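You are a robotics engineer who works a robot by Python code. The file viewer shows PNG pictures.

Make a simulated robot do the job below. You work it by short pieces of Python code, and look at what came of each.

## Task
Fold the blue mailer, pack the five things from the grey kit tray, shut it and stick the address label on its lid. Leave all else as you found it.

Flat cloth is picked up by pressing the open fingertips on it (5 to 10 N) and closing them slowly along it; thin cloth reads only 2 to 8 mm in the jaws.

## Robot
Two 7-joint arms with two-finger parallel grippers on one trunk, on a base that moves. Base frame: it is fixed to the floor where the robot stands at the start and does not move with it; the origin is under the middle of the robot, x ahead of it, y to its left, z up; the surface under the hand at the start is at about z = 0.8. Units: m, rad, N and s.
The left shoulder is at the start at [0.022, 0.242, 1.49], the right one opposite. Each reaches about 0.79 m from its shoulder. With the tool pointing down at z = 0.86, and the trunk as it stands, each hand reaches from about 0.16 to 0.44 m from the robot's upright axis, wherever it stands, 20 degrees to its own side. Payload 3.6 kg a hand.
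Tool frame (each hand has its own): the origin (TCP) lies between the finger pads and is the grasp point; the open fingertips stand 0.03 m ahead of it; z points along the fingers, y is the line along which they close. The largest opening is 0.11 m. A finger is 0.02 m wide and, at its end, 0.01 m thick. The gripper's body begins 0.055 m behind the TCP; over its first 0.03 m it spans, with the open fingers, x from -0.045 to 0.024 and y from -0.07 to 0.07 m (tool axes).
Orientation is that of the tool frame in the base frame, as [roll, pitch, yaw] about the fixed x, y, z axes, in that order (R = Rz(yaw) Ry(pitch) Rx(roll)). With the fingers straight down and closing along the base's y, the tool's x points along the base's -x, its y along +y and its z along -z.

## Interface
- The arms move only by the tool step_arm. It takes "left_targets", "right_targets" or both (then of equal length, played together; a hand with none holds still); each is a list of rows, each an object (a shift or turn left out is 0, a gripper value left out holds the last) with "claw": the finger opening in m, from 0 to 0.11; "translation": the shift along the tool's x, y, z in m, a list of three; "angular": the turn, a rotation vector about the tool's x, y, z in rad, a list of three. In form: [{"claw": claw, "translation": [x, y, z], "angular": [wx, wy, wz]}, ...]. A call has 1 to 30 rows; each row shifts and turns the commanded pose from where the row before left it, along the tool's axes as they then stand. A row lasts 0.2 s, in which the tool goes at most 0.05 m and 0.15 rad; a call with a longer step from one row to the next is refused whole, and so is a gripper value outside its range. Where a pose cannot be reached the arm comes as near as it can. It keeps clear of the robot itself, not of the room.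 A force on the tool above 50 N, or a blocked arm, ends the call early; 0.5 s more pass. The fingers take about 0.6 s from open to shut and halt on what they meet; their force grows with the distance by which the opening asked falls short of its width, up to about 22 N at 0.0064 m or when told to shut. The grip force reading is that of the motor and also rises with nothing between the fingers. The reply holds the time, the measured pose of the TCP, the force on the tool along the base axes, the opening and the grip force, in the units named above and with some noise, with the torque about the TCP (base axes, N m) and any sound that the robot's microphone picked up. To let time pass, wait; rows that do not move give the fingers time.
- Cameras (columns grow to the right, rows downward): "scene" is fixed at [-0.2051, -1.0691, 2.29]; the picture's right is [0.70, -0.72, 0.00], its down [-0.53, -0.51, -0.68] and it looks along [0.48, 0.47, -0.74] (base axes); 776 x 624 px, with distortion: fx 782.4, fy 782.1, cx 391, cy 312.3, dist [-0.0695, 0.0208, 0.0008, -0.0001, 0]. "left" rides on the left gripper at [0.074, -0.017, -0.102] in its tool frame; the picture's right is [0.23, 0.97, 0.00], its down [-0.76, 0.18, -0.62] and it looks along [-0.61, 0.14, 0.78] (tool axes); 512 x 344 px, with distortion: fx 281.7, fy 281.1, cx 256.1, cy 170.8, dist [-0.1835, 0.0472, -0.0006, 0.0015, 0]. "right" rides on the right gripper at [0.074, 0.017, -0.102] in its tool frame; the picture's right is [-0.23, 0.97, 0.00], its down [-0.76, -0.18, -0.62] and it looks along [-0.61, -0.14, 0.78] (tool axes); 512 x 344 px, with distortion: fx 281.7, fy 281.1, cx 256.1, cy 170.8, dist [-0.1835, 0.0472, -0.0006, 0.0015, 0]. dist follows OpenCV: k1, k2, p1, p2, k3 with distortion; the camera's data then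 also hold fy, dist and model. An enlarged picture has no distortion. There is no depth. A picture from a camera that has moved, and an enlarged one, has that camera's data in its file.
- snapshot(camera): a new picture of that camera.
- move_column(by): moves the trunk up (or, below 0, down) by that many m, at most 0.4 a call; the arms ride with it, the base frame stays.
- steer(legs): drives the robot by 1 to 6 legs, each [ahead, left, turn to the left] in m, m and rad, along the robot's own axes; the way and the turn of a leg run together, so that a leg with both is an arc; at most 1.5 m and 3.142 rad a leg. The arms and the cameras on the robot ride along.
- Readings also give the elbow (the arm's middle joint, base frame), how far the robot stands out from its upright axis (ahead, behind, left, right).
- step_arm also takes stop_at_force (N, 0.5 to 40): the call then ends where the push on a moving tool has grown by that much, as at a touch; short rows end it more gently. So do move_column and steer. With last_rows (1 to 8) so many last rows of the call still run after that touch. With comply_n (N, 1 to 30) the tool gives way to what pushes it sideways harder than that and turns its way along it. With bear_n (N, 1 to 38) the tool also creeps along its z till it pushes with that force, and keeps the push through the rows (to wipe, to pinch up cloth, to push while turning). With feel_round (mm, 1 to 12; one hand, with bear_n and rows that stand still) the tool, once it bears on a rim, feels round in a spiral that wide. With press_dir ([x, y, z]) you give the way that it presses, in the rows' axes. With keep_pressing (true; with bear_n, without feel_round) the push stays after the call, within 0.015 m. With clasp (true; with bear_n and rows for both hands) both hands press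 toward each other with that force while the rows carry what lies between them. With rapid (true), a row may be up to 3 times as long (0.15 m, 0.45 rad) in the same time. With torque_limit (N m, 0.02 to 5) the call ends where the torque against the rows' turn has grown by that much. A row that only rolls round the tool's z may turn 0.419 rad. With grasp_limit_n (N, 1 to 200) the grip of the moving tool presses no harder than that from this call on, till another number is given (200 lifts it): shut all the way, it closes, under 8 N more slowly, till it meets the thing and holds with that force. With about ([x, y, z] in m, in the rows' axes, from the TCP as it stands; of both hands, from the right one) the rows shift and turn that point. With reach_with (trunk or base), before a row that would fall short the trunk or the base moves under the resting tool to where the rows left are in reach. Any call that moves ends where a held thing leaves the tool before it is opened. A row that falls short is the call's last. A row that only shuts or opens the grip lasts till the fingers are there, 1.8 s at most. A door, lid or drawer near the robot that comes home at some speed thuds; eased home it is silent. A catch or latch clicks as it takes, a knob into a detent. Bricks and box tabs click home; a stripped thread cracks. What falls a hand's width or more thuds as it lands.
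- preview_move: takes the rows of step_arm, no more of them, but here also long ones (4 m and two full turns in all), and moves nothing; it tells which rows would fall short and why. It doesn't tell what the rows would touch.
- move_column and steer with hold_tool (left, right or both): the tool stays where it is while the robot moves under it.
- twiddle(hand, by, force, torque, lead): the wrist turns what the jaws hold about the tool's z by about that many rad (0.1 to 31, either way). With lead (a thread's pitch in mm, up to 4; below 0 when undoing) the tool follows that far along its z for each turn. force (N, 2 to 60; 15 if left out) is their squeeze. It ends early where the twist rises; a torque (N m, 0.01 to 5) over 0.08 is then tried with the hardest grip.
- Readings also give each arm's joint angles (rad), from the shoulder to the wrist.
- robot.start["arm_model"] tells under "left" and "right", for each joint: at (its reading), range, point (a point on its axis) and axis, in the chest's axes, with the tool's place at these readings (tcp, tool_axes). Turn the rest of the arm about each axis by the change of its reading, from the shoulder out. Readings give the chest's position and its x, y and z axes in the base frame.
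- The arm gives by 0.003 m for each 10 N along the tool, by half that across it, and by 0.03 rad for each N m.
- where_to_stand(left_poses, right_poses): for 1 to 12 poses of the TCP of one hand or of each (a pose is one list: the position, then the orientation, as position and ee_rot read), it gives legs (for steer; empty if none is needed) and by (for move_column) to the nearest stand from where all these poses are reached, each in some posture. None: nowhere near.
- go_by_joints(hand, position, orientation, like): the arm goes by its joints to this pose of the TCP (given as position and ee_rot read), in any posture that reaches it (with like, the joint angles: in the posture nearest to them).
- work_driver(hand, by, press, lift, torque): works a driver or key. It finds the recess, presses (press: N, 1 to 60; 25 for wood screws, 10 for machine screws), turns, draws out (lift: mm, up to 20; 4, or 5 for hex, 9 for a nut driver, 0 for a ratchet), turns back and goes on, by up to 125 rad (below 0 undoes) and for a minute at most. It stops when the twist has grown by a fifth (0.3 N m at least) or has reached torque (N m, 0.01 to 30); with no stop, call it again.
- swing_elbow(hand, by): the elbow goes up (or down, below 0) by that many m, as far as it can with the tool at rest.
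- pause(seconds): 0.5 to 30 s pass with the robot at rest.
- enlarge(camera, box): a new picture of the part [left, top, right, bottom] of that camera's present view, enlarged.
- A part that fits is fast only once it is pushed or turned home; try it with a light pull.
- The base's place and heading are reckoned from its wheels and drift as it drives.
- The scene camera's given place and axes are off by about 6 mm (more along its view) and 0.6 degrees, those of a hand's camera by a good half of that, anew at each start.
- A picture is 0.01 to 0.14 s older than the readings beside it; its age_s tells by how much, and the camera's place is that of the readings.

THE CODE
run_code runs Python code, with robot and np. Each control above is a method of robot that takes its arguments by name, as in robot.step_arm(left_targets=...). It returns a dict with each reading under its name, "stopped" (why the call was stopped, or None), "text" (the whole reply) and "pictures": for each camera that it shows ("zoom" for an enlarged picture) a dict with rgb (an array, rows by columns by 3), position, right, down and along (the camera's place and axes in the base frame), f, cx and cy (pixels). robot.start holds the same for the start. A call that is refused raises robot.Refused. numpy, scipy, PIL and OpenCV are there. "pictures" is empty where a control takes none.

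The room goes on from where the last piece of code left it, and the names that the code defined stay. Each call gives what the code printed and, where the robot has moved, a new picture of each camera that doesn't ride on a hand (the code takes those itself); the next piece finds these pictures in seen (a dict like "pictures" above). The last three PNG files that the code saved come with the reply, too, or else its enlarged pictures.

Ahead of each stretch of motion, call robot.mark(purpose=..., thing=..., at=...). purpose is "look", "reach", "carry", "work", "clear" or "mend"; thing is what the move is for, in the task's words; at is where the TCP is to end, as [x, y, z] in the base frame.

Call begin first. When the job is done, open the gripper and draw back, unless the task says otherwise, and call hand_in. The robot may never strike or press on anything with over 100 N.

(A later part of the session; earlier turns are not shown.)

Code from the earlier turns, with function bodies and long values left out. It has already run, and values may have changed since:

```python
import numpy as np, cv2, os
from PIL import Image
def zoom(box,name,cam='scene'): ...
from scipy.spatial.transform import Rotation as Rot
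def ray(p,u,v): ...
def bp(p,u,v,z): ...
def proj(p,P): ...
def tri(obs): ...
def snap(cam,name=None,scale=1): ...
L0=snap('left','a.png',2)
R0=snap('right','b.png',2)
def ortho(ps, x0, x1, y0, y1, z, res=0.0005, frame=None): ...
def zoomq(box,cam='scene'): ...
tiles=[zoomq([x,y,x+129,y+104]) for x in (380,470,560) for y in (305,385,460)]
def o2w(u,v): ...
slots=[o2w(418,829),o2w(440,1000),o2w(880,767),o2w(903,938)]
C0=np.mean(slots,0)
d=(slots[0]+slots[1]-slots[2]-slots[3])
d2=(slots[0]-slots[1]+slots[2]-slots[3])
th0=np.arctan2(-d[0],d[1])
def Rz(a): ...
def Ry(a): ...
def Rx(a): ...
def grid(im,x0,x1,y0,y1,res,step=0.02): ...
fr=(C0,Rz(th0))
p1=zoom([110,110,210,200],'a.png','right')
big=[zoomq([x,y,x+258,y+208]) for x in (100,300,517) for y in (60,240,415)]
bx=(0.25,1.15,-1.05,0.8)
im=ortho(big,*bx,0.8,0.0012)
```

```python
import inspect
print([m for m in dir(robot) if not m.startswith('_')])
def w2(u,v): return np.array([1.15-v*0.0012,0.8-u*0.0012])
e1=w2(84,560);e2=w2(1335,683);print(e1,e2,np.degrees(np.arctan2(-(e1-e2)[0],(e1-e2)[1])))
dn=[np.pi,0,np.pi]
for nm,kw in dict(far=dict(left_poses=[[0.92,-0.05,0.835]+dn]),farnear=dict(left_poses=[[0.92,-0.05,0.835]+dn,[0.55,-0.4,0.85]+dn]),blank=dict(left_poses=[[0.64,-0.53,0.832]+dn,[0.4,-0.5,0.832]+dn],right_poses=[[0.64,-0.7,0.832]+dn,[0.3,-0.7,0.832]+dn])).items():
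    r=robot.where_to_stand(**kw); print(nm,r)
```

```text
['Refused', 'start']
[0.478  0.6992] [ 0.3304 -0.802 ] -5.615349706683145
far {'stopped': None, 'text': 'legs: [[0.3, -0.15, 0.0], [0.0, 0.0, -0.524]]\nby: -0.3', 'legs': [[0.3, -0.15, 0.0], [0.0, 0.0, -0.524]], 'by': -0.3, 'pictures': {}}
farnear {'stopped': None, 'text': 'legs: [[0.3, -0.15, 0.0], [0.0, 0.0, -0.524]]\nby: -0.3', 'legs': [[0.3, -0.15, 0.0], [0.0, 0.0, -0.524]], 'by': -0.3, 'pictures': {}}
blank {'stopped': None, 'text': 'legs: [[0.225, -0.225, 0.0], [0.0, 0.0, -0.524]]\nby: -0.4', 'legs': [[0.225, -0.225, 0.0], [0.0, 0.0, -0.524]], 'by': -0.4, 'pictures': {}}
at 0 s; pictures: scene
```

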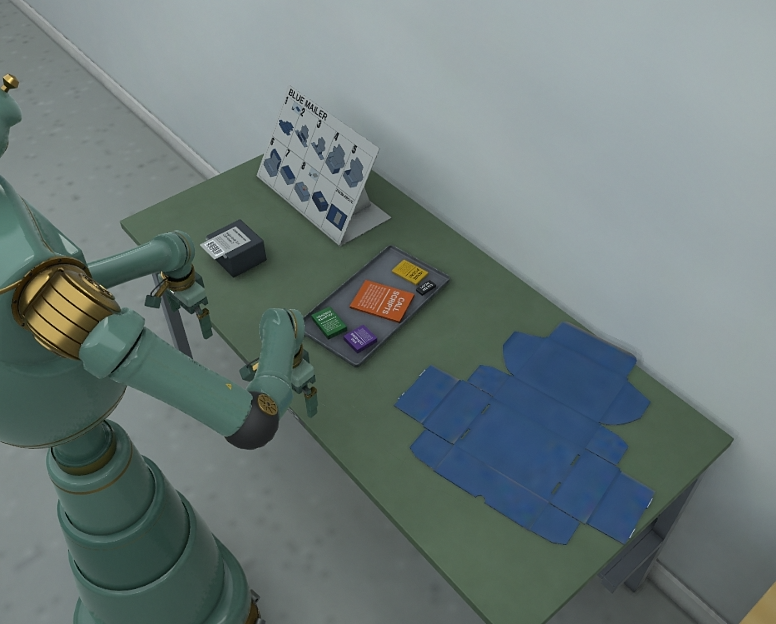

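```python
from scipy.spatial.transform import Slerp
from scipy.optimize import least_squares
AM=robot.start['arm_model']
def fk(h,q,pts=False):
    m=AM[h]; R=np.eye(3); t=np.zeros(3); P=[]
    for i in range(7):
        p=np.array(m['point'][i]); a=np.array(m['axis'][i]); a=a/np.linalg.norm(a)
        P.append(R@p+t)
        Ri=Rot.from_rotvec(a*(q[i]-m['at'][i])).as_matrix()
        t=R@(p-Ri@p)+t; R=R@Ri
    pos=R@np.array(m['tcp'])+t; Rt=R@np.array(m['tool_axes']).T
    return (pos,Rt,P) if pts else (pos,Rt)
def ik(h,pos,Rt,q0,w=0.003):
    rg=np.array(AM[h]['range']); lo,hi=rg[:,0]+0.03,rg[:,1]-0.03; q0=np.clip(q0,lo+1e-4,hi-1e-4)
    def f(q):
        p,R=fk(h,q); return np.r_[p-pos,0.3*Rot.from_matrix(R@Rt.T).as_rotvec(),w*(q-q0)]
    s=least_squares(f,q0,bounds=(lo,hi),max_nfev=60); e=f(s.x)
    return s.x,np.linalg.norm(e[:3]),np.linalg.norm(e[3:6])/0.3
def Rtool(z,y=None,x=None):
    z=np.array(z,float); z/=np.linalg.norm(z)
    if y is not None:
        y=np.array(y,float); y=y-z*(y@z); y/=np.linalg.norm(y); x=np.cross(y,z)
    else:
        x=np.array(x,float); x=x-z*(x@z); x/=np.linalg.norm(x); y=np.cross(z,x)
    return np.c_[x,y,z]
D2R=np.pi/180
DOWN=Rtool([0,0,-1],y=[0,1,0])
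ST=dict(robot.start)
def upd(r):
    for k,v in r.items():
        if k!='pictures': ST[k]=v
    return r
def pose(h): return np.array(ST[h+'_position'],float),Rot.from_euler('xyz',ST[h+'_ee_rot']).as_matrix()
# check how the tool axes are stored
for h in ('left','right'):
    p,R=fk(h,ST[h+'_joint angles']); Rc=np.array(ST['chest axes']).T
    print(Rc@p+ST['chest position'],pose(h)[0]); print(Rc@R-pose(h)[1])
def chain(h,poses,cz,q0=None):
    q=np.array(ST[h+'_joint angles'] if q0 is None else q0,float); p0,R0=fk(h,q); out=[]
    for P,R in poses:
        P=np.array(P,float)-[0.003,0,cz]
        sl=Slerp([0,1],Rot.from_matrix([R0,R])); n=int(max(2,np.linalg.norm(P-p0)/0.06,np.linalg.norm(Rot.from_matrix(R@R0.T).as_rotvec())/0.25))+1
        for s in np.linspace(0,1,n)[1:]: q,ep,er=ik(h,p0+(P-p0)*s,sl(s).as_matrix(),q)
        p0,R0=P,R; el=fk(h,q,True)[2]
        print(h,'err %.3f %.2f'%(ep,er),'q',np.round(q,2),'elbow',np.round(el[3]+[0,0,cz],2),'wrist',np.round(el[5]+[0,0,cz],2))
    return q
cz=1.22
print('front wall by right hand')
def fw(a,hx=0.35,r=0.075,y=-0.05):
    a*=D2R; u=np.array([-np.cos(a),0,np.sin(a)]); return np.array([hx,y,0.802])+r*u, Rtool(-u,x=[0,-1,0])
chain('right',[fw(a) for a in (45,70,90,110,130)],cz)
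print('back ear by left')
def be(a,ph,h=0.05,hx=0.50,y=0.18,sg=1):
    Rw=Ry(-a*D2R); ph*=D2R
    return np.array([hx,y,0.802+h])+Rw@np.array([0.05,0,0]), Rw@Rtool([0,-np.cos(ph),-np.sin(ph)],x=[sg,0,0])
chain('left',[be(0,20),be(30,20),be(60,10),be(90,0),be(120,0)],cz)
chain('left',[be(0,20,sg=-1),be(30,20,sg=-1),be(60,10,sg=-1),be(90,0,sg=-1),be(120,0,sg=-1)],cz)
```

```text
[0.3411 0.0697 1.0094] [0.3414 0.069  1.0102]
[[-0.      0.0003 -0.0009]
 [ 0.0003  0.     -0.001 ]
 [ 0.001  -0.001  -0.    ]]
[ 0.3681 -0.2394  0.9844] [ 0.3689 -0.2392  0.9856]
[[-0.0001  0.0021  0.0001]
 [ 0.0021  0.     -0.0028]
 [-0.0001 -0.0028 -0.0001]]
front wall by right hand
right err 0.000 0.00 q [ 0.67  0.4  -1.69  2.17  0.64 -2.24  0.88] elbow [ 0.2  -0.34  0.98] wrist [ 0.16 -0.05  0.99]
right err 0.000 0.00 q [ 0.8   0.4  -1.42  2.11  1.28 -2.18  0.71] elbow [ 0.24 -0.34  1.02] wrist [ 0.26 -0.05  1.05]
right err 0.000 0.00 q [ 0.9   0.36 -1.3   1.85  1.71 -2.15  0.52] elbow [ 0.26 -0.32  1.04] wrist [ 0.35 -0.05  1.07]
right err 0.000 0.00 q [ 0.97  0.25 -1.26  1.44  2.08 -2.23  0.34] elbow [ 0.28 -0.29  1.05] wrist [ 0.44 -0.05  1.05]
right err 0.000 0.00 q [ 1.04  0.03 -1.27  0.81  2.44 -2.46  0.17] elbow [ 0.29 -0.22  1.07] wrist [ 0.52 -0.05  1.01]
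back ear by left
left err 0.012 0.03 q [ 1.11  0.27 -2.19  0.2  -0.23  1.75 -1.12] elbow [0.29 0.3  1.07] wrist [0.53 0.36 0.93]
left err 0.000 0.00 q [ 1.2   0.54 -2.01  0.77 -0.12  1.27 -1.51] elbow [0.28 0.38 1.11] wrist [0.51 0.36 0.93]
left err 0.000 0.00 q [ 1.09  0.57 -1.83  0.76 -0.17  1.46 -2.14] elbow [0.26 0.39 1.08] wrist [0.49 0.37 0.91]
left err 0.000 0.00 q [ 1.05  0.52 -1.77  0.64 -0.37  1.76 -2.76] elbow [0.26 0.37 1.07] wrist [0.5  0.37 0.9 ]
left err 0.001 0.00 q [ 0.65  0.53 -0.76  0.85 -1.22  1.75 -2.97] elbow [0.21 0.38 1.01] wrist [0.47 0.37 0.9 ]
left err 0.012 0.02 q [ 0.95  0.17  0.21  0.2   1.72 -1.96  0.18] elbow [0.29 0.3  1.07] wrist [0.53 0.36 0.92]
left err 0.000 0.00 q [ 0.68  0.11  0.29  0.77  1.82 -2.   -0.04] elbow [0.24 0.28 1.  ] wrist [0.51 0.36 0.93]
left err 0.000 0.00 q [ 0.65  0.08  0.41  0.76  2.02 -2.17 -0.49] elbow [0.23 0.28 0.99] wrist [0.49 0.37 0.91]
left err 0.000 0.00 q [ 0.7   0.09  0.46  0.64  2.21 -2.46 -0.88] elbow [0.24 0.28 1.  ] wrist [0.5  0.37 0.9 ]
left err 0.000 0.00 q [ 0.59  0.02  0.54  0.84  2.29 -2.62 -1.22] elbow [0.21 0.26 0.98] wrist [0.47 0.37 0.9 ]
at 0 s; pictures: none, as the robot has not moved
```

```python
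def brief(r,hs=('left','right')):
    print('t',r.get('time_s'),'stopped:',r.get('stopped'))
    known=('time_s','left_','right_','trunk','robot x','stands','chest','at ')
    for l in r['text'].split('\n'):
        if l and not l.startswith(known): print('  >',l)
    for h in hs: print(' ',h,'p',r[h+'_position'],'F',r[h+'_wrist_force'],'T',r[h+'_torque'],'gap',r[h+'_finger_gap'],'g',r[h+'_grasp_force'],'q',np.round(r[h+'_joint angles'],2))
robot.mark(purpose='reach',thing='blue mailer',at=[0.62,-0.48,0.83])
r=upd(robot.steer(legs=[[0.025,-0.463,-0.1015]])); brief(r); print(r['robot x, y, heading'])
r=upd(robot.move_column(by=-0.07)); brief(r)
r=upd(robot.move_column(by=-0.18,hold_tool='both')); print(r['text'])
L1=snap('left','a.png',2);R1=snap('right','b.png',2)
```

```text
t 4.3 stopped: None
  left p [0.3448, -0.4311, 1.0093] F [0.0, 0.3, -0.1] T [-0.04, -0.01, -0.02] gap 0.1099 g 0.1 q [ 0.17  0.   -0.57  1.58  0.83 -2.13  1.32]
  right p [0.3388, -0.7414, 0.9848] F [-0.2, 0.0, -0.2] T [0.01, 0.0, -0.01] gap 0.1099 g 0.1 q [ 0.5   0.67 -1.06  1.56  1.24 -1.57  1.24]
[-0.0028, -0.4627, -0.107]
t 5.7 stopped: None
  left p [0.3439, -0.4339, 0.9402] F [0.2, 0.4, -1.0] T [0.0, -0.01, -0.01] gap 0.1099 g 0.0 q [ 0.17  0.   -0.57  1.6   0.83 -2.14  1.32]
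  right p [0.3394, -0.743, 0.915] F [0.1, -1.0, 0.1] T [-0.04, 0.01, 0.0] gap 0.1099 g 0.1 q [ 0.47  0.66 -1.    1.58  1.23 -1.61  1.23]
time_s: 7.0
left_position: [0.3448, -0.431, 0.9387]
left_ee_rot: [3.142, -0.003, 3.036]
left_wrist_force: [-0.3, -1.1, -0.3]
left_torque: [0.01, 0.03, 0.03]
left_finger_gap: 0.1099
left_grasp_force: 0.1
left_joint angles: [0.147, -0.068, -0.499, 1.735, 0.895, -2.384, 1.4]
left_elbow: [0.1109, -0.2701, 1.0733]
left hand out of reach, approached as far as the arm can: row 1
right_position: [0.3399, -0.7435, 0.9154]
right_ee_rot: [-3.14, 0.002, 3.039]
right_wrist_force: [1.1, -0.8, 0.1]
right_torque: [0.01, -0.01, -0.02]
right_finger_gap: 0.1099
right_grasp_force: 0.1
right_joint angles: [0.501, 0.724, -0.979, 1.73, 1.321, -1.733, 1.342]
right_elbow: [0.1073, -0.9111, 1.1648]
trunk travel left (down, up): [-0.492, 0.271]
robot x, y, heading: [-0.0028, -0.4625, -0.107]
stands out: [0.422, 0.275, 0.299, 0.508]
chest position: [0.0086, -0.4675, 1.3793]
chest axes: [[0.9941, -0.1042, -0.0305], [0.1042, 0.9946, 0.0002], [0.0304, -0.0033, 0.9995]]
at 7 s; pictures: scene, a.png, b.png
```

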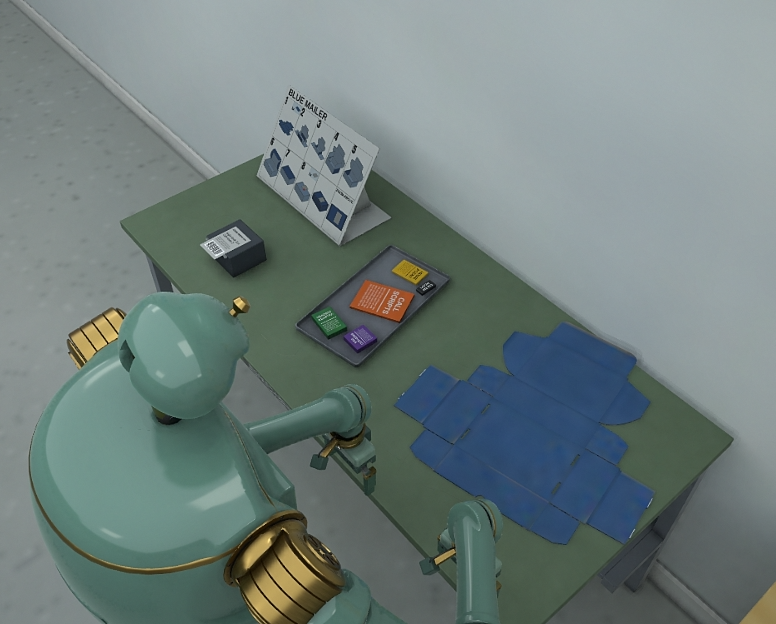

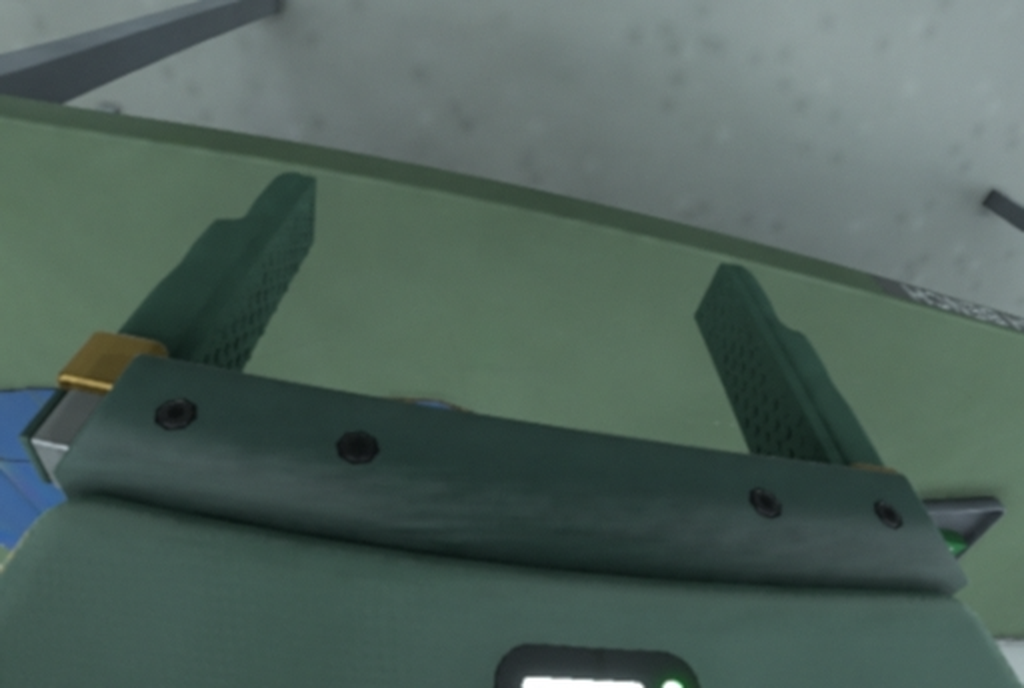

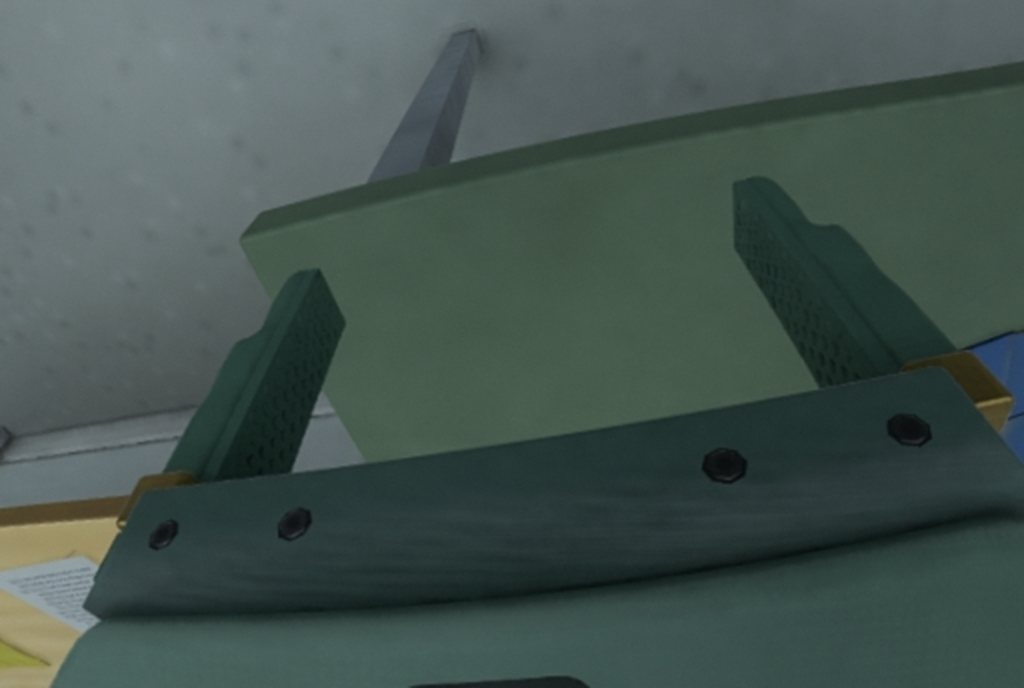

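```python
def tippts(h,gap=None):
    p,R=pose(h); g=ST[h+'_finger_gap'] if gap is None else gap
    return np.array([p+R@np.array([sx*0.01,sy*g/2,0.03]) for sy in (1,-1) for sx in (1,-1)])
def markpts(p,P,name,scale=1,lines=None,col=(255,0,0),gain=1.0):
    im=np.ascontiguousarray(np.clip(p['rgb']*gain,0,255).astype(np.uint8))
    if scale!=1: im=cv2.resize(im,None,fx=scale,fy=scale,interpolation=cv2.INTER_CUBIC)
    for u,v in (proj(p,P)+0.5)*scale-0.5: cv2.circle(im,(int(round(u)),int(round(v))),2,col,-1)
    Image.fromarray(im).save(name)
z=zoomq([310,410,410,500]); markpts(z,tippts('left'),'a.png',gain=1.3)
z2=zoomq([410,520,539,624]); markpts(z2,tippts('right'),'b.png',gain=1.3)
for p,uvs in ((L1,[(10,112),(500,200),(1000,327)]),(R1,[(243,243),(500,172),(1000,88),(360,458)]),(L0,[(10,110),(560,255),(1000,413)]),(R0,[(10,248),(500,165),(1000,137)])):
    print([np.round(bp(p,(u+.5)/2-.5,(v+.5)/2-.5,0.8)[:2],4).tolist() for u,v in uvs])
print(bp(L1,1000/2,500/2,0.815), bp(R1,960/2,348/2,0.802))
```

```text
[[0.3514, -0.6703], [0.377, -0.4333], [0.4101, -0.1215]]
[[0.3383, -0.8731], [0.3475, -0.7525], [0.3707, -0.5444], [0.4877, -0.8934]]
[[0.4033, -0.2318], [0.4337, 0.1216], [0.4888, 0.5662]]
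[[0.3657, -0.5834], [0.4007, -0.2535], [0.4358, 0.0317]]
[ 0.5614 -0.0056  0.815 ] [ 0.516  -0.5415  0.802 ]
at 7 s; pictures: a.png, b.png
```

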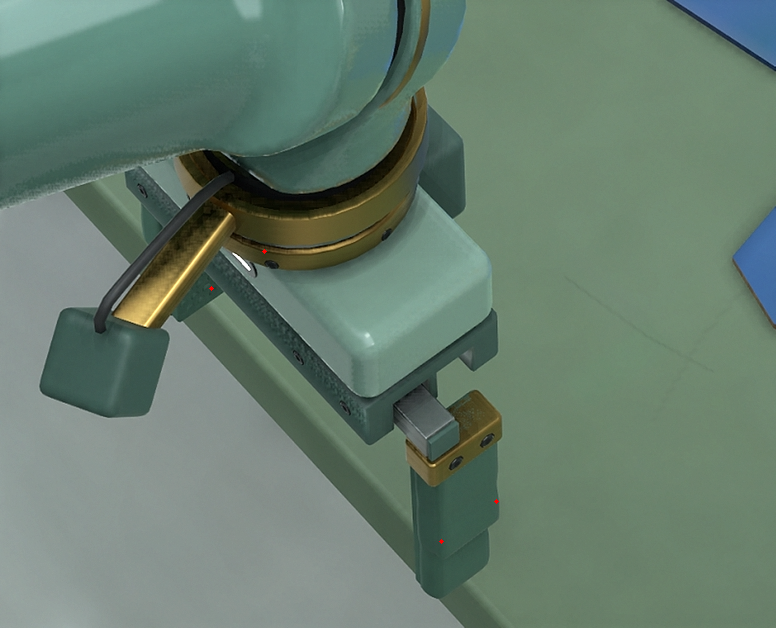

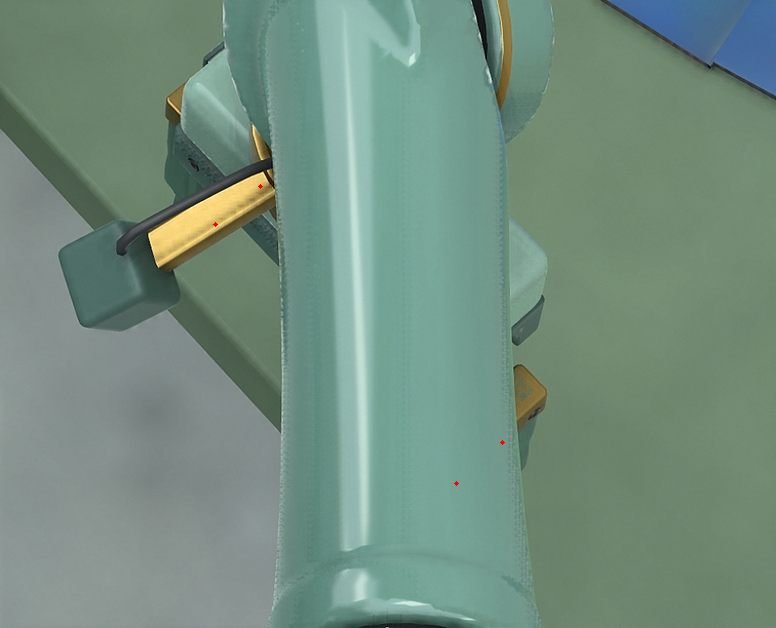

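```python
WO=np.array([0.370,-0.500,0.0]); WR=Rz(-5.8*D2R)
def toB(P,R=None):
    return WR@np.array(P,float)+WO if R is None else (WR@np.array(P,float)+WO,WR@R)
def toW(P,R=None):
    return (np.array(P,float)-WO)@WR if R is None else ((np.array(P,float)-WO)@WR,WR.T@R)
def poseW(h): return toW(*pose(h))
SC=dict(t=np.array([0.013,0.004,0.0]),R=np.eye(3))
def camW(p,scene):
    q=dict(p); pos=np.array(p['position'],float); Rr=np.eye(3)
    if scene: pos=pos+SC['t']; Rr=SC['R']
    q['position']=toW(pos)
    for k in ('right','down','along'): q[k]=WR.T@Rr@np.array(p[k])
    return q
def Z(box,name=None,cam='scene',gain=1.0):
    p=camW(zoomq(box,cam),cam=='scene')
    if name: Image.fromarray(np.clip(p['rgb']*gain,0,255).astype(np.uint8)).save(name)
    return p
def S(cam,name=None,scale=2): return camW(snap(cam,name,scale),cam=='scene')
CMD={'left':None,'right':None}
def start_of(h): return CMD[h] if CMD[h] is not None else poseW(h)
def ang(R0,R1): return np.linalg.norm(Rot.from_matrix(R0.T@R1).as_rotvec())
def build(keys,v=0.04,w=0.13):
    """keys: list of dicts {'left':(P,R,claw),'right':(...),'v':..,'w':..,'n':..}; poses in W"""
    hs=[h for h in ('left','right') if any(h in k for k in keys)]
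    cur={h:start_of(h) for h in hs}; cl={h:ST[h+'_finger_gap'] for h in hs}; rows={h:[] for h in hs}
    for k in keys:
        n=k.get('n',1)
        for h in hs:
            if h in k:
                P,R=k[h][0],k[h][1]
                if P is None: P=cur[h][0]
                if R is None: R=cur[h][1]
                n=max(n,int(np.ceil(np.linalg.norm(np.array(P)-cur[h][0])/k.get('v',v)-1e-6)),int(np.ceil(ang(cur[h][1],R)/k.get('w',w)-1e-6)))
        for h in hs:
            if h not in k: rows[h]+=[{} for _ in range(n)]; continue
            P,R=k[h][0],k[h][1]; c=k[h][2] if len(k[h])>2 else None
            P0,R0=cur[h]; P=P0 if P is None else np.array(P,float); R=R0 if R is None else R
            rv=Rot.from_matrix(R0.T@R).as_rotvec(); Rp=R0
            for i in range(1,n+1):
                row={'translation':(Rp.T@((P-P0)/n)).tolist(),'angular':(rv/n).tolist()}
                if c is not None: row['claw']=float(np.clip(c if k.get('snap') else cl[h]+(c-cl[h])*i/n,0,0.11))
                rows[h].append(row); Rp=R0@Rot.from_rotvec(rv*i/n).as_matrix()
            cur[h]=(P,R)
            if c is not None: cl[h]=c
    return rows,cur
def prev(keys,**kw):
    rows,cur=build(keys,**kw); n=len(next(iter(rows.values())))
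    r=robot.preview_move(**{h+'_targets':rows[h][:30] for h in rows}); print('rows',n,'|',r['text']); return r
def show(r,hs=('left','right')):
    print('t',r.get('time_s'),'stopped:',r.get('stopped'))
    known=('time_s','left_','right_','trunk','robot x','stands','chest','at ')
    for l in r['text'].split('\n'):
        if l and not l.startswith(known): print('  >',l)
    for h in hs:
        P,R=poseW(h); print(' ',h,'p',P,'z',np.round(R[:,2],2),'F',np.round(np.array(r[h+'_wrist_force'])@WR,1),'T',np.round(np.array(r[h+'_torque'])@WR,2),'gap',r[h+'_finger_gap'],'g',r[h+'_grasp_force'],'q',np.round(r[h+'_joint angles'],2))
def go(keys,v=0.04,w=0.13,track=False,quiet=False,**kw):
    rows,cur=build(keys,v,w); n=len(next(iter(rows.values()))); r=None
    k=int(np.ceil(n/30)); m=int(np.ceil(n/k))
    for i in range(0,n,m):
        r=upd(robot.step_arm(**{h+'_targets':rows[h][i:i+m] for h in rows},**kw))
        if r['stopped'] or 'out of reach' in r['text']: break
    bad=bool(r['stopped']) or 'out of reach' in r['text'] or 'bear_n' in kw or 'comply_n' in kw
    for h in rows: CMD[h]=cur[h] if (track and not bad) else None
    if not quiet or bad: show(r,list(rows))
    return r
def mark(purpose,thing,P): robot.mark(purpose=purpose,thing=thing,at=[round(float(a),3) for a in toB(P)])
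def tip2tcp(T,R): return np.array(T,float)-0.03*R[:,2]
BC=toW(C0+SC['t']); BC[2]=0.802; BY=th0+5.8*D2R; print(BC,BY/D2R)
def bx(x,y,z=0): return BC+Rz(BY)@np.array([x,y,z])
Rl=Rz(BY)@Rtool([np.sin(28*D2R),0,-np.cos(28*D2R)],y=[0,1,0])
Tl=bx(-0.045,0.135); print(Tl)
Rr=Rtool([np.sin(40*D2R),0,-np.cos(40*D2R)],x=[0,-1,0])
Pl=np.array([0.07,0.08,1.0]); Pr=np.array([-0.03,-0.22,1.02])
print(poseW('left')[0],poseW('right')[0])
keys=[dict(left=(Pl,Rl),right=(Pr,Rr))]
prev(keys)
```

```text
[ 0.3303 -0.0731  0.802 ] 13.435212489838985
[0.2552 0.0477 0.802 ]
[-0.032   0.0661  0.9387] [-0.0053 -0.2453  0.9154]
rows 13 | every row is in reach
at 7 s; pictures: scene
```

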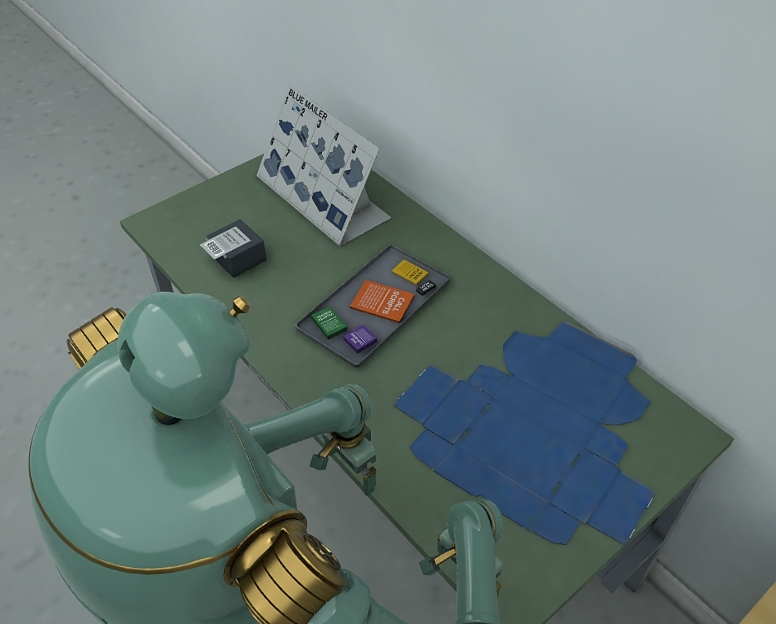

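```python
Pl=np.array([0.19,0.05,1.03]); Pr=np.array([-0.04,-0.22,1.02])
keys=[dict(left=(Pl,Rl),right=(Pr,Rr))]
r=prev(keys)
if 'every row is in reach' in r['text']:
    mark('reach','blue mailer',tip2tcp(Tl,Rl))
    go(keys)
    r=upd(robot.move_column(by=-0.125)); show(r); print(r['chest position'],r['chest axes'],r['left_elbow'],r['right_elbow'])
    L2=S('left','a.png');R2=S('right','b.png')
```

```text
rows 13 | every row is in reach
t 10.1 stopped: None
  > left joints allow a turn about the tool's z of: [4.887, -1.047]
  > right joints allow a turn about the tool's z of: [4.014, -4.014]
  left p [0.1899 0.0471 1.0324] z [ 0.45  0.11 -0.88] F [ 0.2 -0.1  0.5] T [0.01 0.01 0.01] gap 0.1099 g 0.0 q [ 0.71 -0.09 -0.62  1.22  0.53 -1.83  1.42]
  right p [-0.0402 -0.2206  1.0207] z [ 0.64  0.   -0.77] F [0.2 0.6 0.3] T [-0.05 -0.01  0.02] gap 0.1099 g 0.1 q [ 0.57  1.01 -1.38  2.37  0.48 -1.61  0.38]
t 12.2 stopped: None
  left p [0.1894 0.0489 0.9077] z [ 0.46  0.11 -0.88] F [-0.1  0.3 -0.2] T [-0.01 -0.03 -0.02] gap 0.1099 g 0.0 q [ 0.69 -0.08 -0.62  1.36  0.53 -1.91  1.45]
  right p [-0.0407 -0.2188  0.8947] z [ 0.64  0.   -0.77] F [-0.2  0.9 -0.6] T [ 0.01  0.   -0.01] gap 0.1099 g 0.1 q [ 0.17  0.92 -0.94  2.43  0.41 -1.64  0.14]
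[0.0303, -0.4692, 1.255] [[0.9902, -0.1038, -0.0932], [0.1042, 0.9946, 0.0001], [0.0927, -0.0098, 0.9957]] [0.2639, -0.2924, 1.0093] [0.0347, -0.9469, 1.0468]
at 12 s; pictures: scene, a.png, b.png
```

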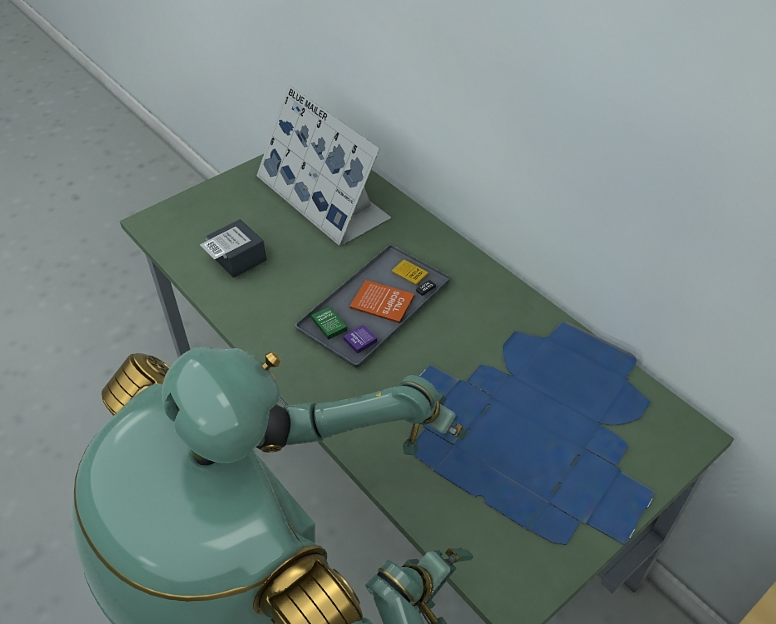

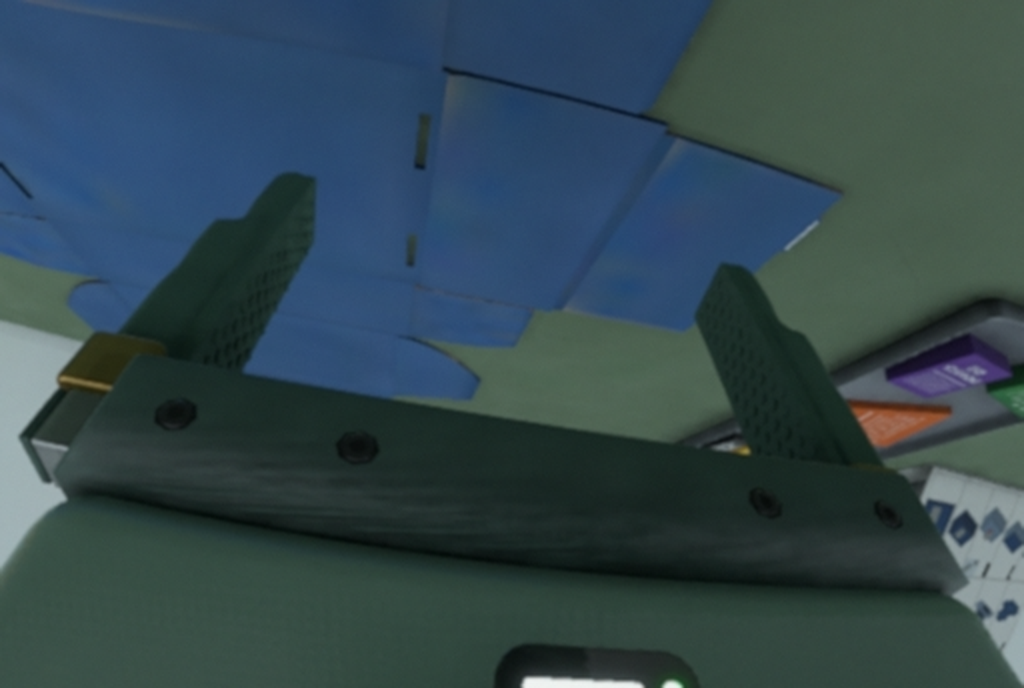

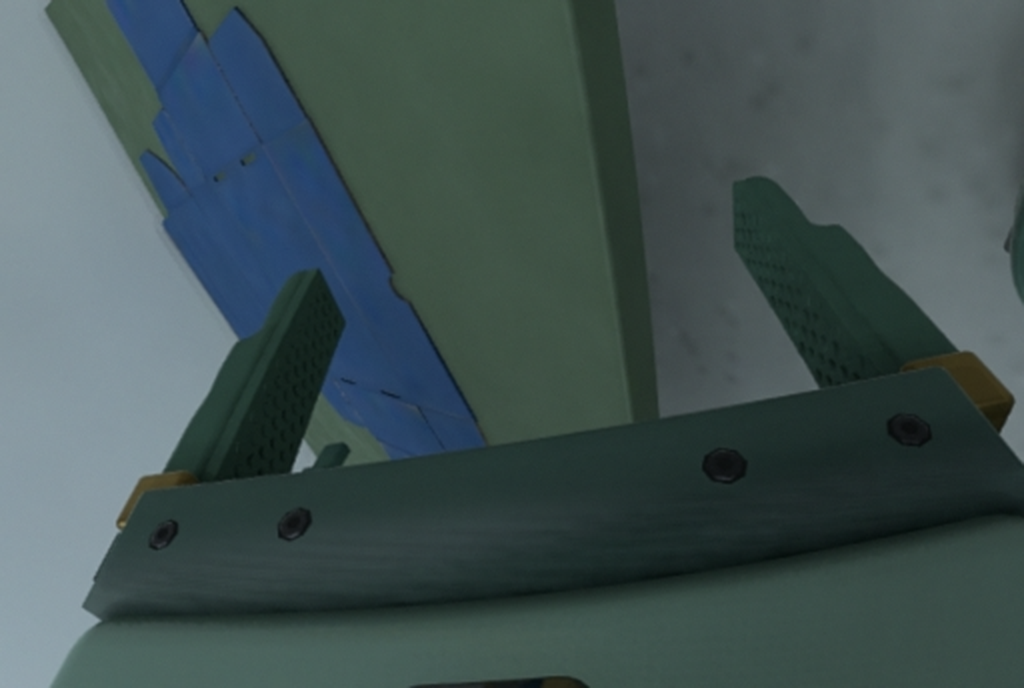

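```python
HX,HY,HW,EY=0.0815,0.123,0.0825,0.120
def mir(P,s): return [(x,s*y) for x,y in P]
PAN={'base':(None,None,None,[(-HX,-HY),(HX,-HY),(HX,HY),(-HX,HY)]),
 'F':('base',(-HX,0),(0,1),[(-HX,-EY),(-0.164,-EY),(-0.164,-0.011),(-0.154,0),(-0.164,0.011),(-0.164,EY),(-HX,EY)]),
 'B':('base',(HX,0),(0,-1),[(HX,-EY),(0.164,-EY),(0.164,EY),(HX,EY)]),
 'lid':('B',(0.164,0),(0,-1),[(0.164,-0.112),(0.323,-0.112),(0.323,0.112),(0.164,0.112)]),
 'tuck':('lid',(0.323,0),(0,-1),[(0.323,-0.107),(0.378,-0.107),(0.393,-0.101),(0.400,-0.086),(0.400,0.086),(0.393,0.101),(0.378,0.107),(0.323,0.107)])}
for s,n in ((1,'L'),(-1,'R')):
    ear=[(0.085,EY),(0.085,0.193),(0.089,0.197),(0.1465,0.197),(0.1585,0.172),(0.162,EY)]
    PAN['eB'+n]=('B',(0,s*EY),(s,0),mir(ear,s)); PAN['eF'+n]=('F',(0,s*EY),(s,0),mir([(-x,y) for x,y in ear],s))
    PAN['o'+n]=('base',(0,s*HY),(s,0),mir([(-0.0828,HY),(-0.0828,0.206),(0.0828,0.206),(0.0828,HY)],s))
    PAN['s'+n]=('o'+n,(0,s*0.206),(s,0),mir([(-0.0785,0.206),(-0.0785,0.2125),(0.0785,0.2125),(0.0785,0.206)],s))
    PAN['i'+n]=('s'+n,(0,s*0.2125),(s,0),mir([(-0.0785,0.2125),(-0.0755,0.2935),(-0.059,0.2935),(-0.057,0.2965),(-0.029,0.2965),(-0.027,0.2935),(0.027,0.2935),(0.029,0.2965),(0.057,0.2965),(0.059,0.2935),(0.0755,0.2935),(0.0785,0.2125)],s))
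    PAN['d'+n]=('lid',(0,s*0.112),(s,0),mir([(0.167,0.112),(0.169,0.123),(0.175,0.136),(0.184,0.148),(0.197,0.161),(0.213,0.173),(0.234,0.185),(0.2905,0.185),(0.3165,0.112)],s))
    for sx in (1,-1): PAN['slot%d'%sx+n]=('base',None,None,mir([(sx*0.026,0.1145),(sx*0.06,0.1145),(sx*0.06,0.119),(sx*0.026,0.119)],s))
def ptf(name,A):
    par,pt,ax,_=PAN[name]
    if par is None: return Rz(A.get('yaw',0)*D2R)@Ry(A.get('pitch',0)*D2R)@Rx(A.get('roll',0)*D2R),np.array([A['x'],A['y'],A['z']])
    R,t=ptf(par,A)
    if pt is None: return R,t
    p=np.array([pt[0],pt[1],0]); Ri=Rot.from_rotvec(np.array([ax[0],ax[1],0])*A.get(name,0)*D2R).as_matrix()
    return R@Ri,R@(p-Ri@p)+t
def ppt(name,x,y,A,zz=0):
    R,t=ptf(name,A); return R@np.array([x,y,zz])+t
def overlay(p,A,name=None,scale=1,gain=1.3,only=None,extra=None):
    im=np.ascontiguousarray(np.clip(p['rgb']*gain,0,255).astype(np.uint8))
    if scale!=1: im=cv2.resize(im,None,fx=scale,fy=scale,interpolation=cv2.INTER_CUBIC)
    ov=im.copy()
    for k,(par,pt,ax,poly) in PAN.items():
        if only and k not in only: continue
        R,t=ptf(k,A); V=np.array([[x,y,0] for x,y in poly+poly[:1]])@R.T+t
        V=np.concatenate([np.linspace(V[i],V[i+1],8) for i in range(len(V)-1)])
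        d=(V-p['position']); zz=d@p['along']; ok=(zz>0.02)&(np.linalg.norm(d,axis=1)<zz*2.0)
        uv=(proj(p,V)+0.5)*scale-0.5
        for i in range(len(V)-1):
            if ok[i] and ok[i+1]: cv2.line(ov,tuple(np.round(uv[i]*16).astype(int).tolist()),tuple(np.round(uv[i+1]*16).astype(int).tolist()),(255,255,0),1,cv2.LINE_AA,4)
    im=cv2.addWeighted(im,0.45,ov,0.55,0)
    if extra is not None:
        for u,v in (proj(p,extra)+0.5)*scale-0.5: cv2.circle(im,(int(round(u)),int(round(v))),2,(255,0,0),-1)
    if name: Image.fromarray(im).save(name)
    return im
def fit(A,free,obs,prior=0.0):
    """obs: (pic,scale,u,v,panel,x,y)"""
    sc=np.array([0.001 if k in 'xyz' else 1.0 for k in free]); a0=np.array([A.get(k,0) for k in free])
    def f(d):
        B=dict(A); B.update(zip(free,a0+d*sc)); e=[]
        for p,s,u,v,pn,x,y in obs:
            P=ppt(pn,x,y,B); dist=np.linalg.norm(P-p['position'])
            e+=list((proj(p,P)[0]-[(u+.5)/s-.5,(v+.5)/s-.5])*dist/p['f']*1000)
        return np.r_[e,prior*d]
    s=least_squares(f,np.zeros(len(free))); B=dict(A); B.update({k:float(v) for k,v in zip(free,a0+s.x*sc)})
    print({k:round(B[k],4) for k in free},'res mm',np.round(f(s.x)[:2*len(obs)],1)); return B
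A=dict(x=BC[0],y=BC[1],z=0.802,yaw=BY/D2R)
obs=[(L2,2,422,141,'base',-0.043,0.1168),(L2,2,411,250,'base',0.043,0.1168),(L2,2,667,123,'oL',-0.0828,0.206),(L2,2,842,193,'iL',-0.0755,0.2935),(L2,2,688,330,'iL',0.0755,0.2935),(L2,2,481,380,'dL',0.234,0.185),(L2,2,532,312,'eBL',0.089,0.197)]
A1=fit(A,['x','y','z','yaw'],obs)
obs2=[(R2,2,248,160,'base',-0.043,-0.1168),(R2,2,222,176,'base',0.043,-0.1168),(R2,2,390,395,'base',-0.043,0.1168),(R2,2,347,381,'base',0.043,0.1168),(R2,2,305,120,'F',-0.164,-0.12),(R2,2,236,8,'eFR',-0.1465,-0.197)]
A2=fit(A,['x','y','z','yaw'],obs2)
overlay(L2,A1,'a.png',2); overlay(R2,A1,'b.png',2)
```

```text
{'x': 0.3315, 'y': -0.0768, 'z': 0.7985, 'yaw': 13.1277} res mm [ 0.  -0.4  0.6 -0.6 -0.6 -0.3  0.9 -0.7 -2.8  1.   0.3  1.1  1.6  0. ]
{'x': 0.3282, 'y': -0.0778, 'z': 0.8005, 'yaw': 12.5724} res mm [ 0.2 -0.1 -2.6  0.5  0.6 -0.9  1.2 -0.6  1.9  0.2 -1.3  0.6]
at 12 s; pictures: a.png, b.png
```

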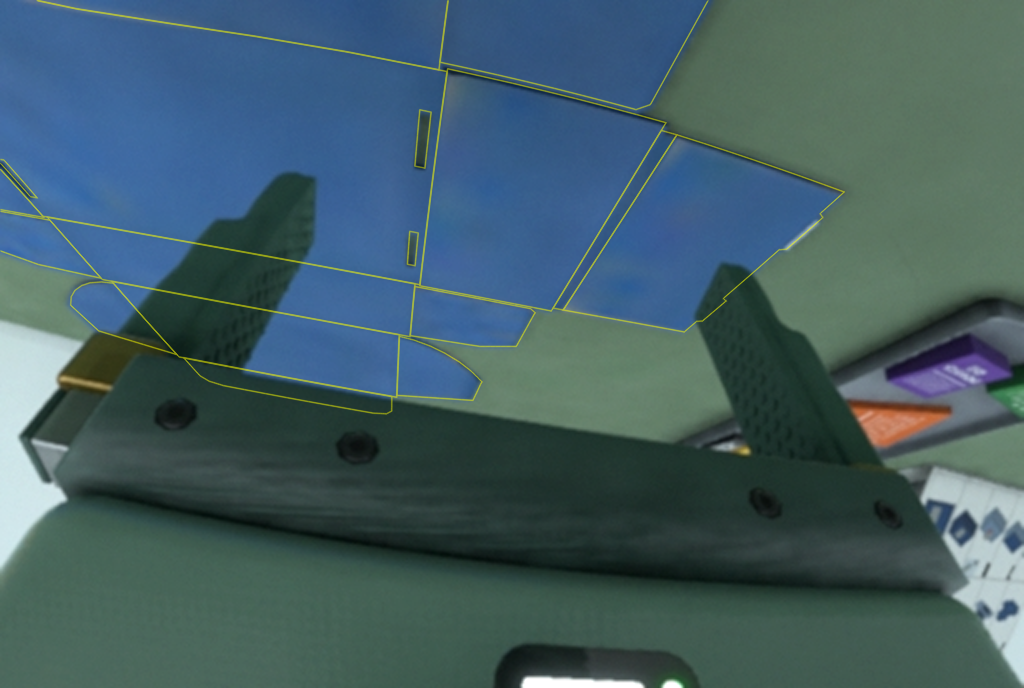

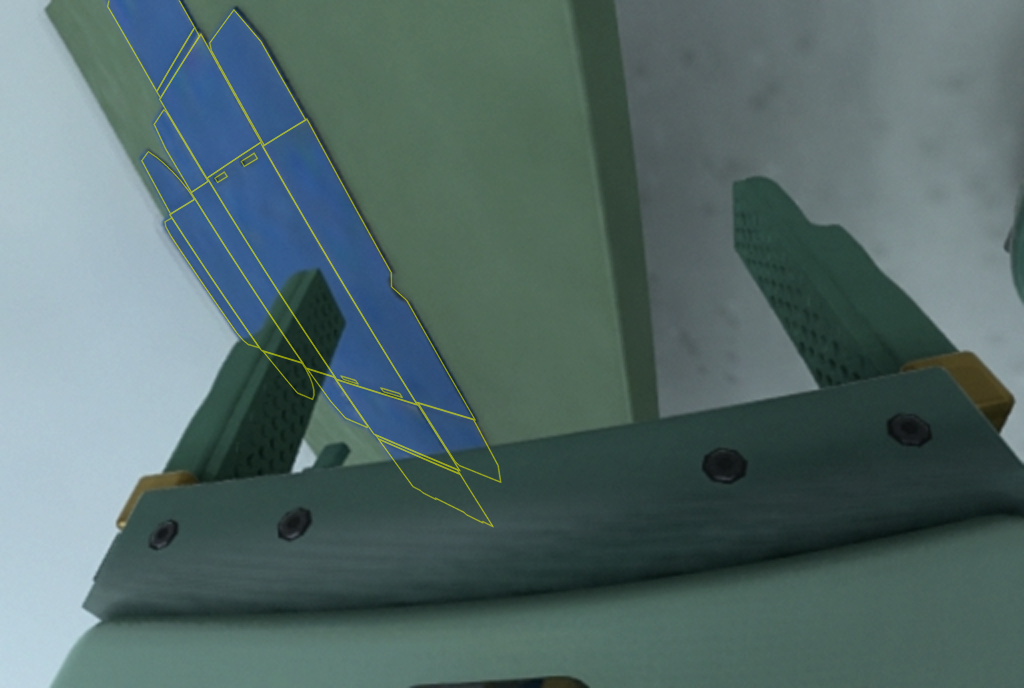

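```python
A=dict(x=0.3305,y=-0.077,z=0.800,yaw=13.0)
Rl=Rz(13*D2R)@Rtool([np.sin(28*D2R),0,-np.cos(28*D2R)],y=[0,1,0])
Tl=ppt('base',-0.04,0.125,A)
P1=tip2tcp(Tl+[0,0,0.018],Rl); P2=tip2tcp(Tl+[0,0,-0.004],Rl)
r=prev([dict(left=(P1,Rl)),dict(left=(P2,Rl))])
if 'every row is in reach' in r['text']:
    mark('reach','blue mailer',P2)
    go([dict(left=(P1,Rl))],v=0.025)
    r=go([dict(left=(P2,Rl))],v=0.003,stop_at_force=3)
    P,R=poseW('left'); print('lowest tip z',min((P+R@np.array([sx*.01,sy*.055,.03]))[2] for sx in (1,-1) for sy in (1,-1)))
```

```text
rows 4 | every row is in reach
t 13.4 stopped: None
  > left joints allow a turn about the tool's z of: [4.538, -1.92]
  left p [0.2501 0.0331 0.8431] z [ 0.45  0.11 -0.88] F [-0.   0.3 -0.1] T [ 0.   -0.02 -0.02] gap 0.1099 g 0.0 q [ 0.94 -0.18 -0.73  0.69  0.42 -1.36  1.32]
t 14.9 stopped: stopped in row 5 (left hand): the force on the tool changed by as much as was asked; the commanded pose now lies on the row's line, as far along as the tool got
  > left joints allow a turn about the tool's z of: [4.538, -1.92]
  > stopped in row 5 (left hand): the force on the tool changed by as much as was asked; the commanded pose now lies on the row's line, as far along as the tool got
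  left p [0.2504 0.0311 0.8341] z [ 0.46  0.1  -0.88] F [ 0.2 -0.6 -0.6] T [ 0.04 -0.01  0.02] gap 0.1099 g 0.1 q [ 0.94 -0.19 -0.74  0.65  0.41 -1.31  1.3 ]
lowest tip z 0.8027175453983634
at 15 s; pictures: scene
```

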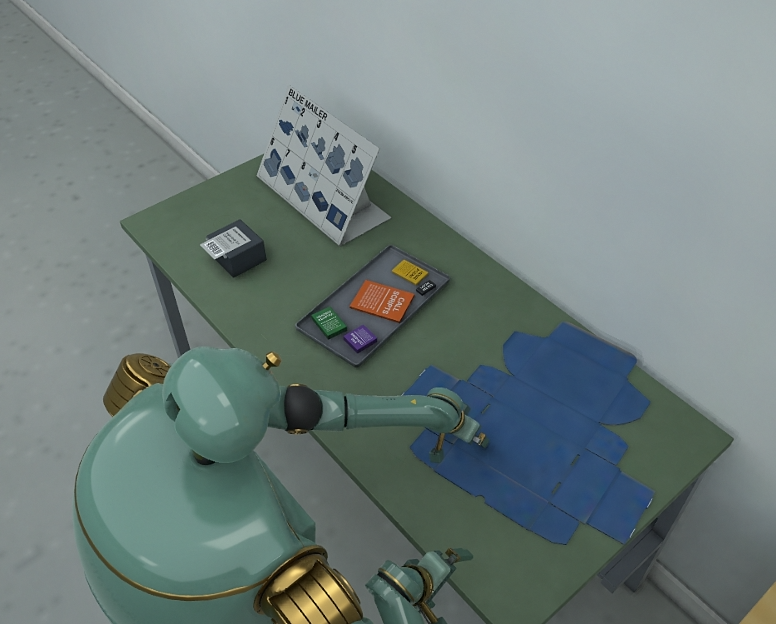

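```python
def boxT(A): return ptf('base',A)
def carry(h,A0,A1,PR=None):
    R0,t0=boxT(A0); R1,t1=boxT(A1); P,R=poseW(h) if PR is None else PR
    return R1@(R0.T@(P-t0))+t1, R1@R0.T@R
A['z']=0.802
A1=dict(x=0.122,y=-0.055,z=0.802,yaw=0.0)
P,R=poseW('left'); Pn,Rn=carry('left',A,A1)
keys=[dict(left=(P,R),n=3),dict(left=(Pn,Rn),v=0.012)]
r=prev(keys)
if 'every row is in reach' in r['text']:
    mark('work','blue mailer',Pn)
    r=go(keys,bear_n=6,press_dir=(R.T@[0,0,-1.]).tolist(),keep_pressing=True)
    L3=S('left');R3=S('right'); overlay(L3,A1,'a.png',2); overlay(R3,A1,'b.png',2)
```

```text
rows 19 | every row is in reach
t 19.1 stopped: None
  > left joints allow a turn about the tool's z of: [5.585, -0.873]
  left p [0.0695 0.0707 0.8339] z [ 0.48 -0.   -0.88] F [2.3 0.8 7.6] T [-0.41 -0.11  0.14] gap 0.1099 g 0.1 q [ 0.3   0.14 -0.72  1.78  0.46 -1.76  1.29]
at 19 s; pictures: scene, a.png, b.png
```

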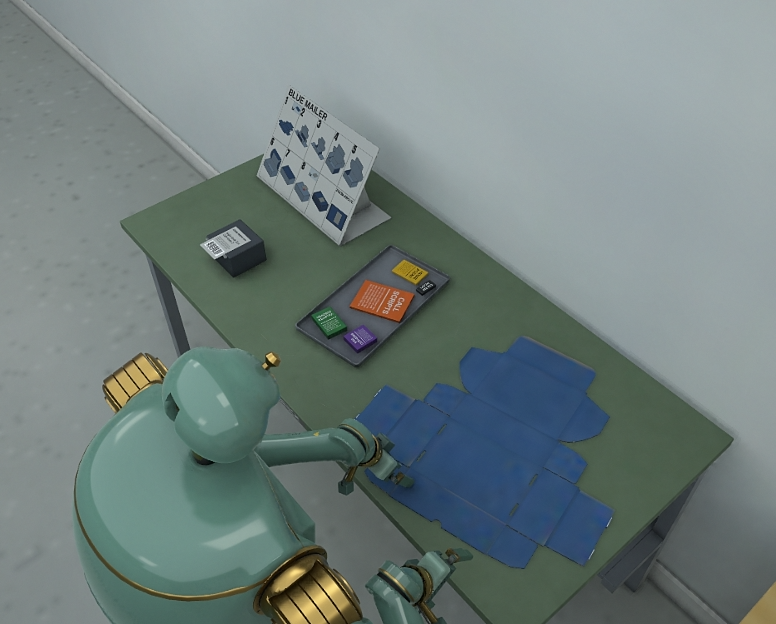

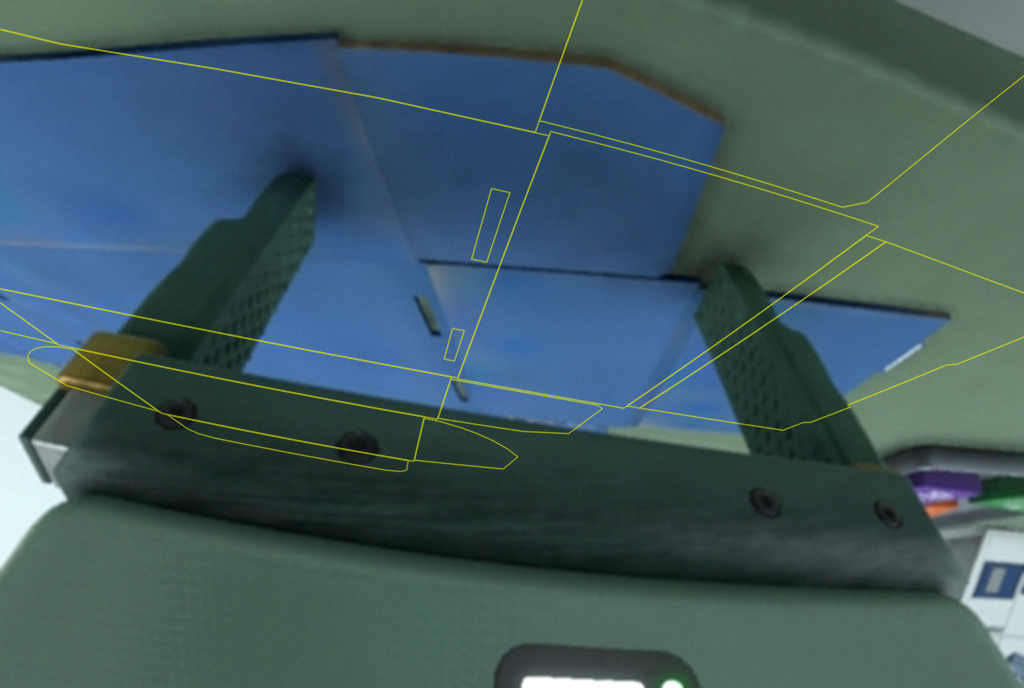

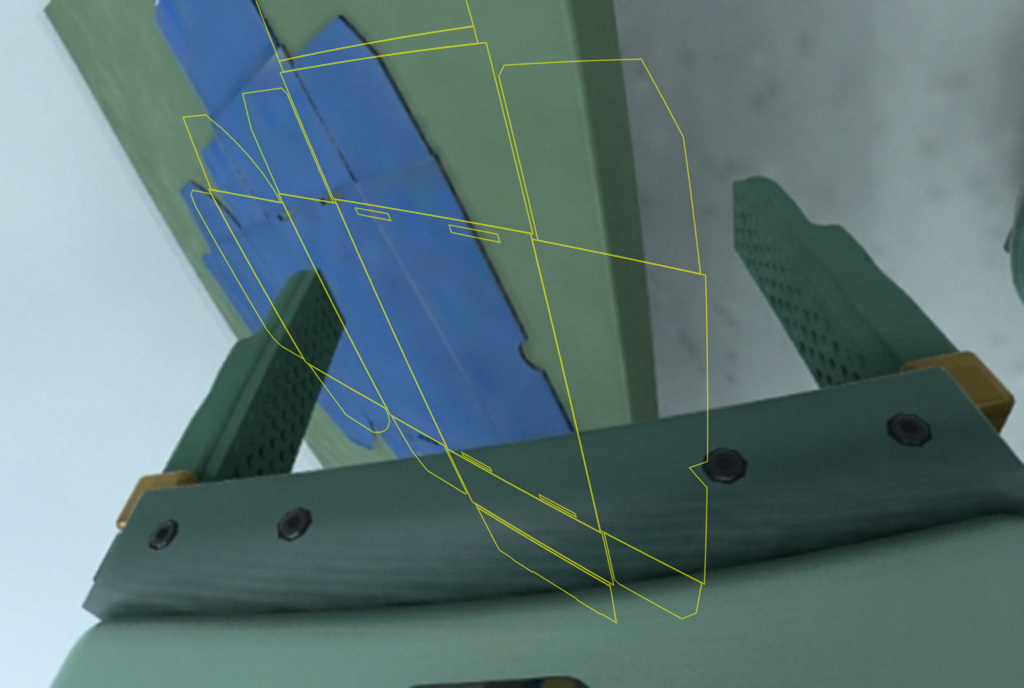

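```python
obs=[(L3,2,427,315,'base',-0.043,0.1168),(L3,2,337,39,'F',-0.164,0.12),(L3,2,612,66,'eFL',-0.1585,0.172),(L3,2,724,124,'eFL',-0.1465,0.197),(L3,2,948,317,'iL',-0.0755,0.2935),(R3,2,340,17,'eFR',-0.1465,-0.197),(R3,2,433,156,'F',-0.164,-0.12)]
A=fit(dict(A1,x=0.2,yaw=13,z=0.80),['x','y','yaw'],obs)
A['z']=0.802
z=Z([345,325,625,575]); overlay(z,A,'a.png')
print(poseW('left'))
```

```text
{'x': 0.2193, 'y': -0.0519, 'yaw': 14.9762} res mm [ 0.3  1.  -2.   0.1 -1.6  0.1 -0.3  0.   0.6  1.   0.7  1.2  1.3  0.8]
(array([0.0695, 0.0707, 0.8339]), array([[-0.8771, -0.0045,  0.4803],
       [-0.0076,  1.    , -0.0044],
       [-0.4803, -0.0075, -0.8771]]))
at 19 s; pictures: a.png
```

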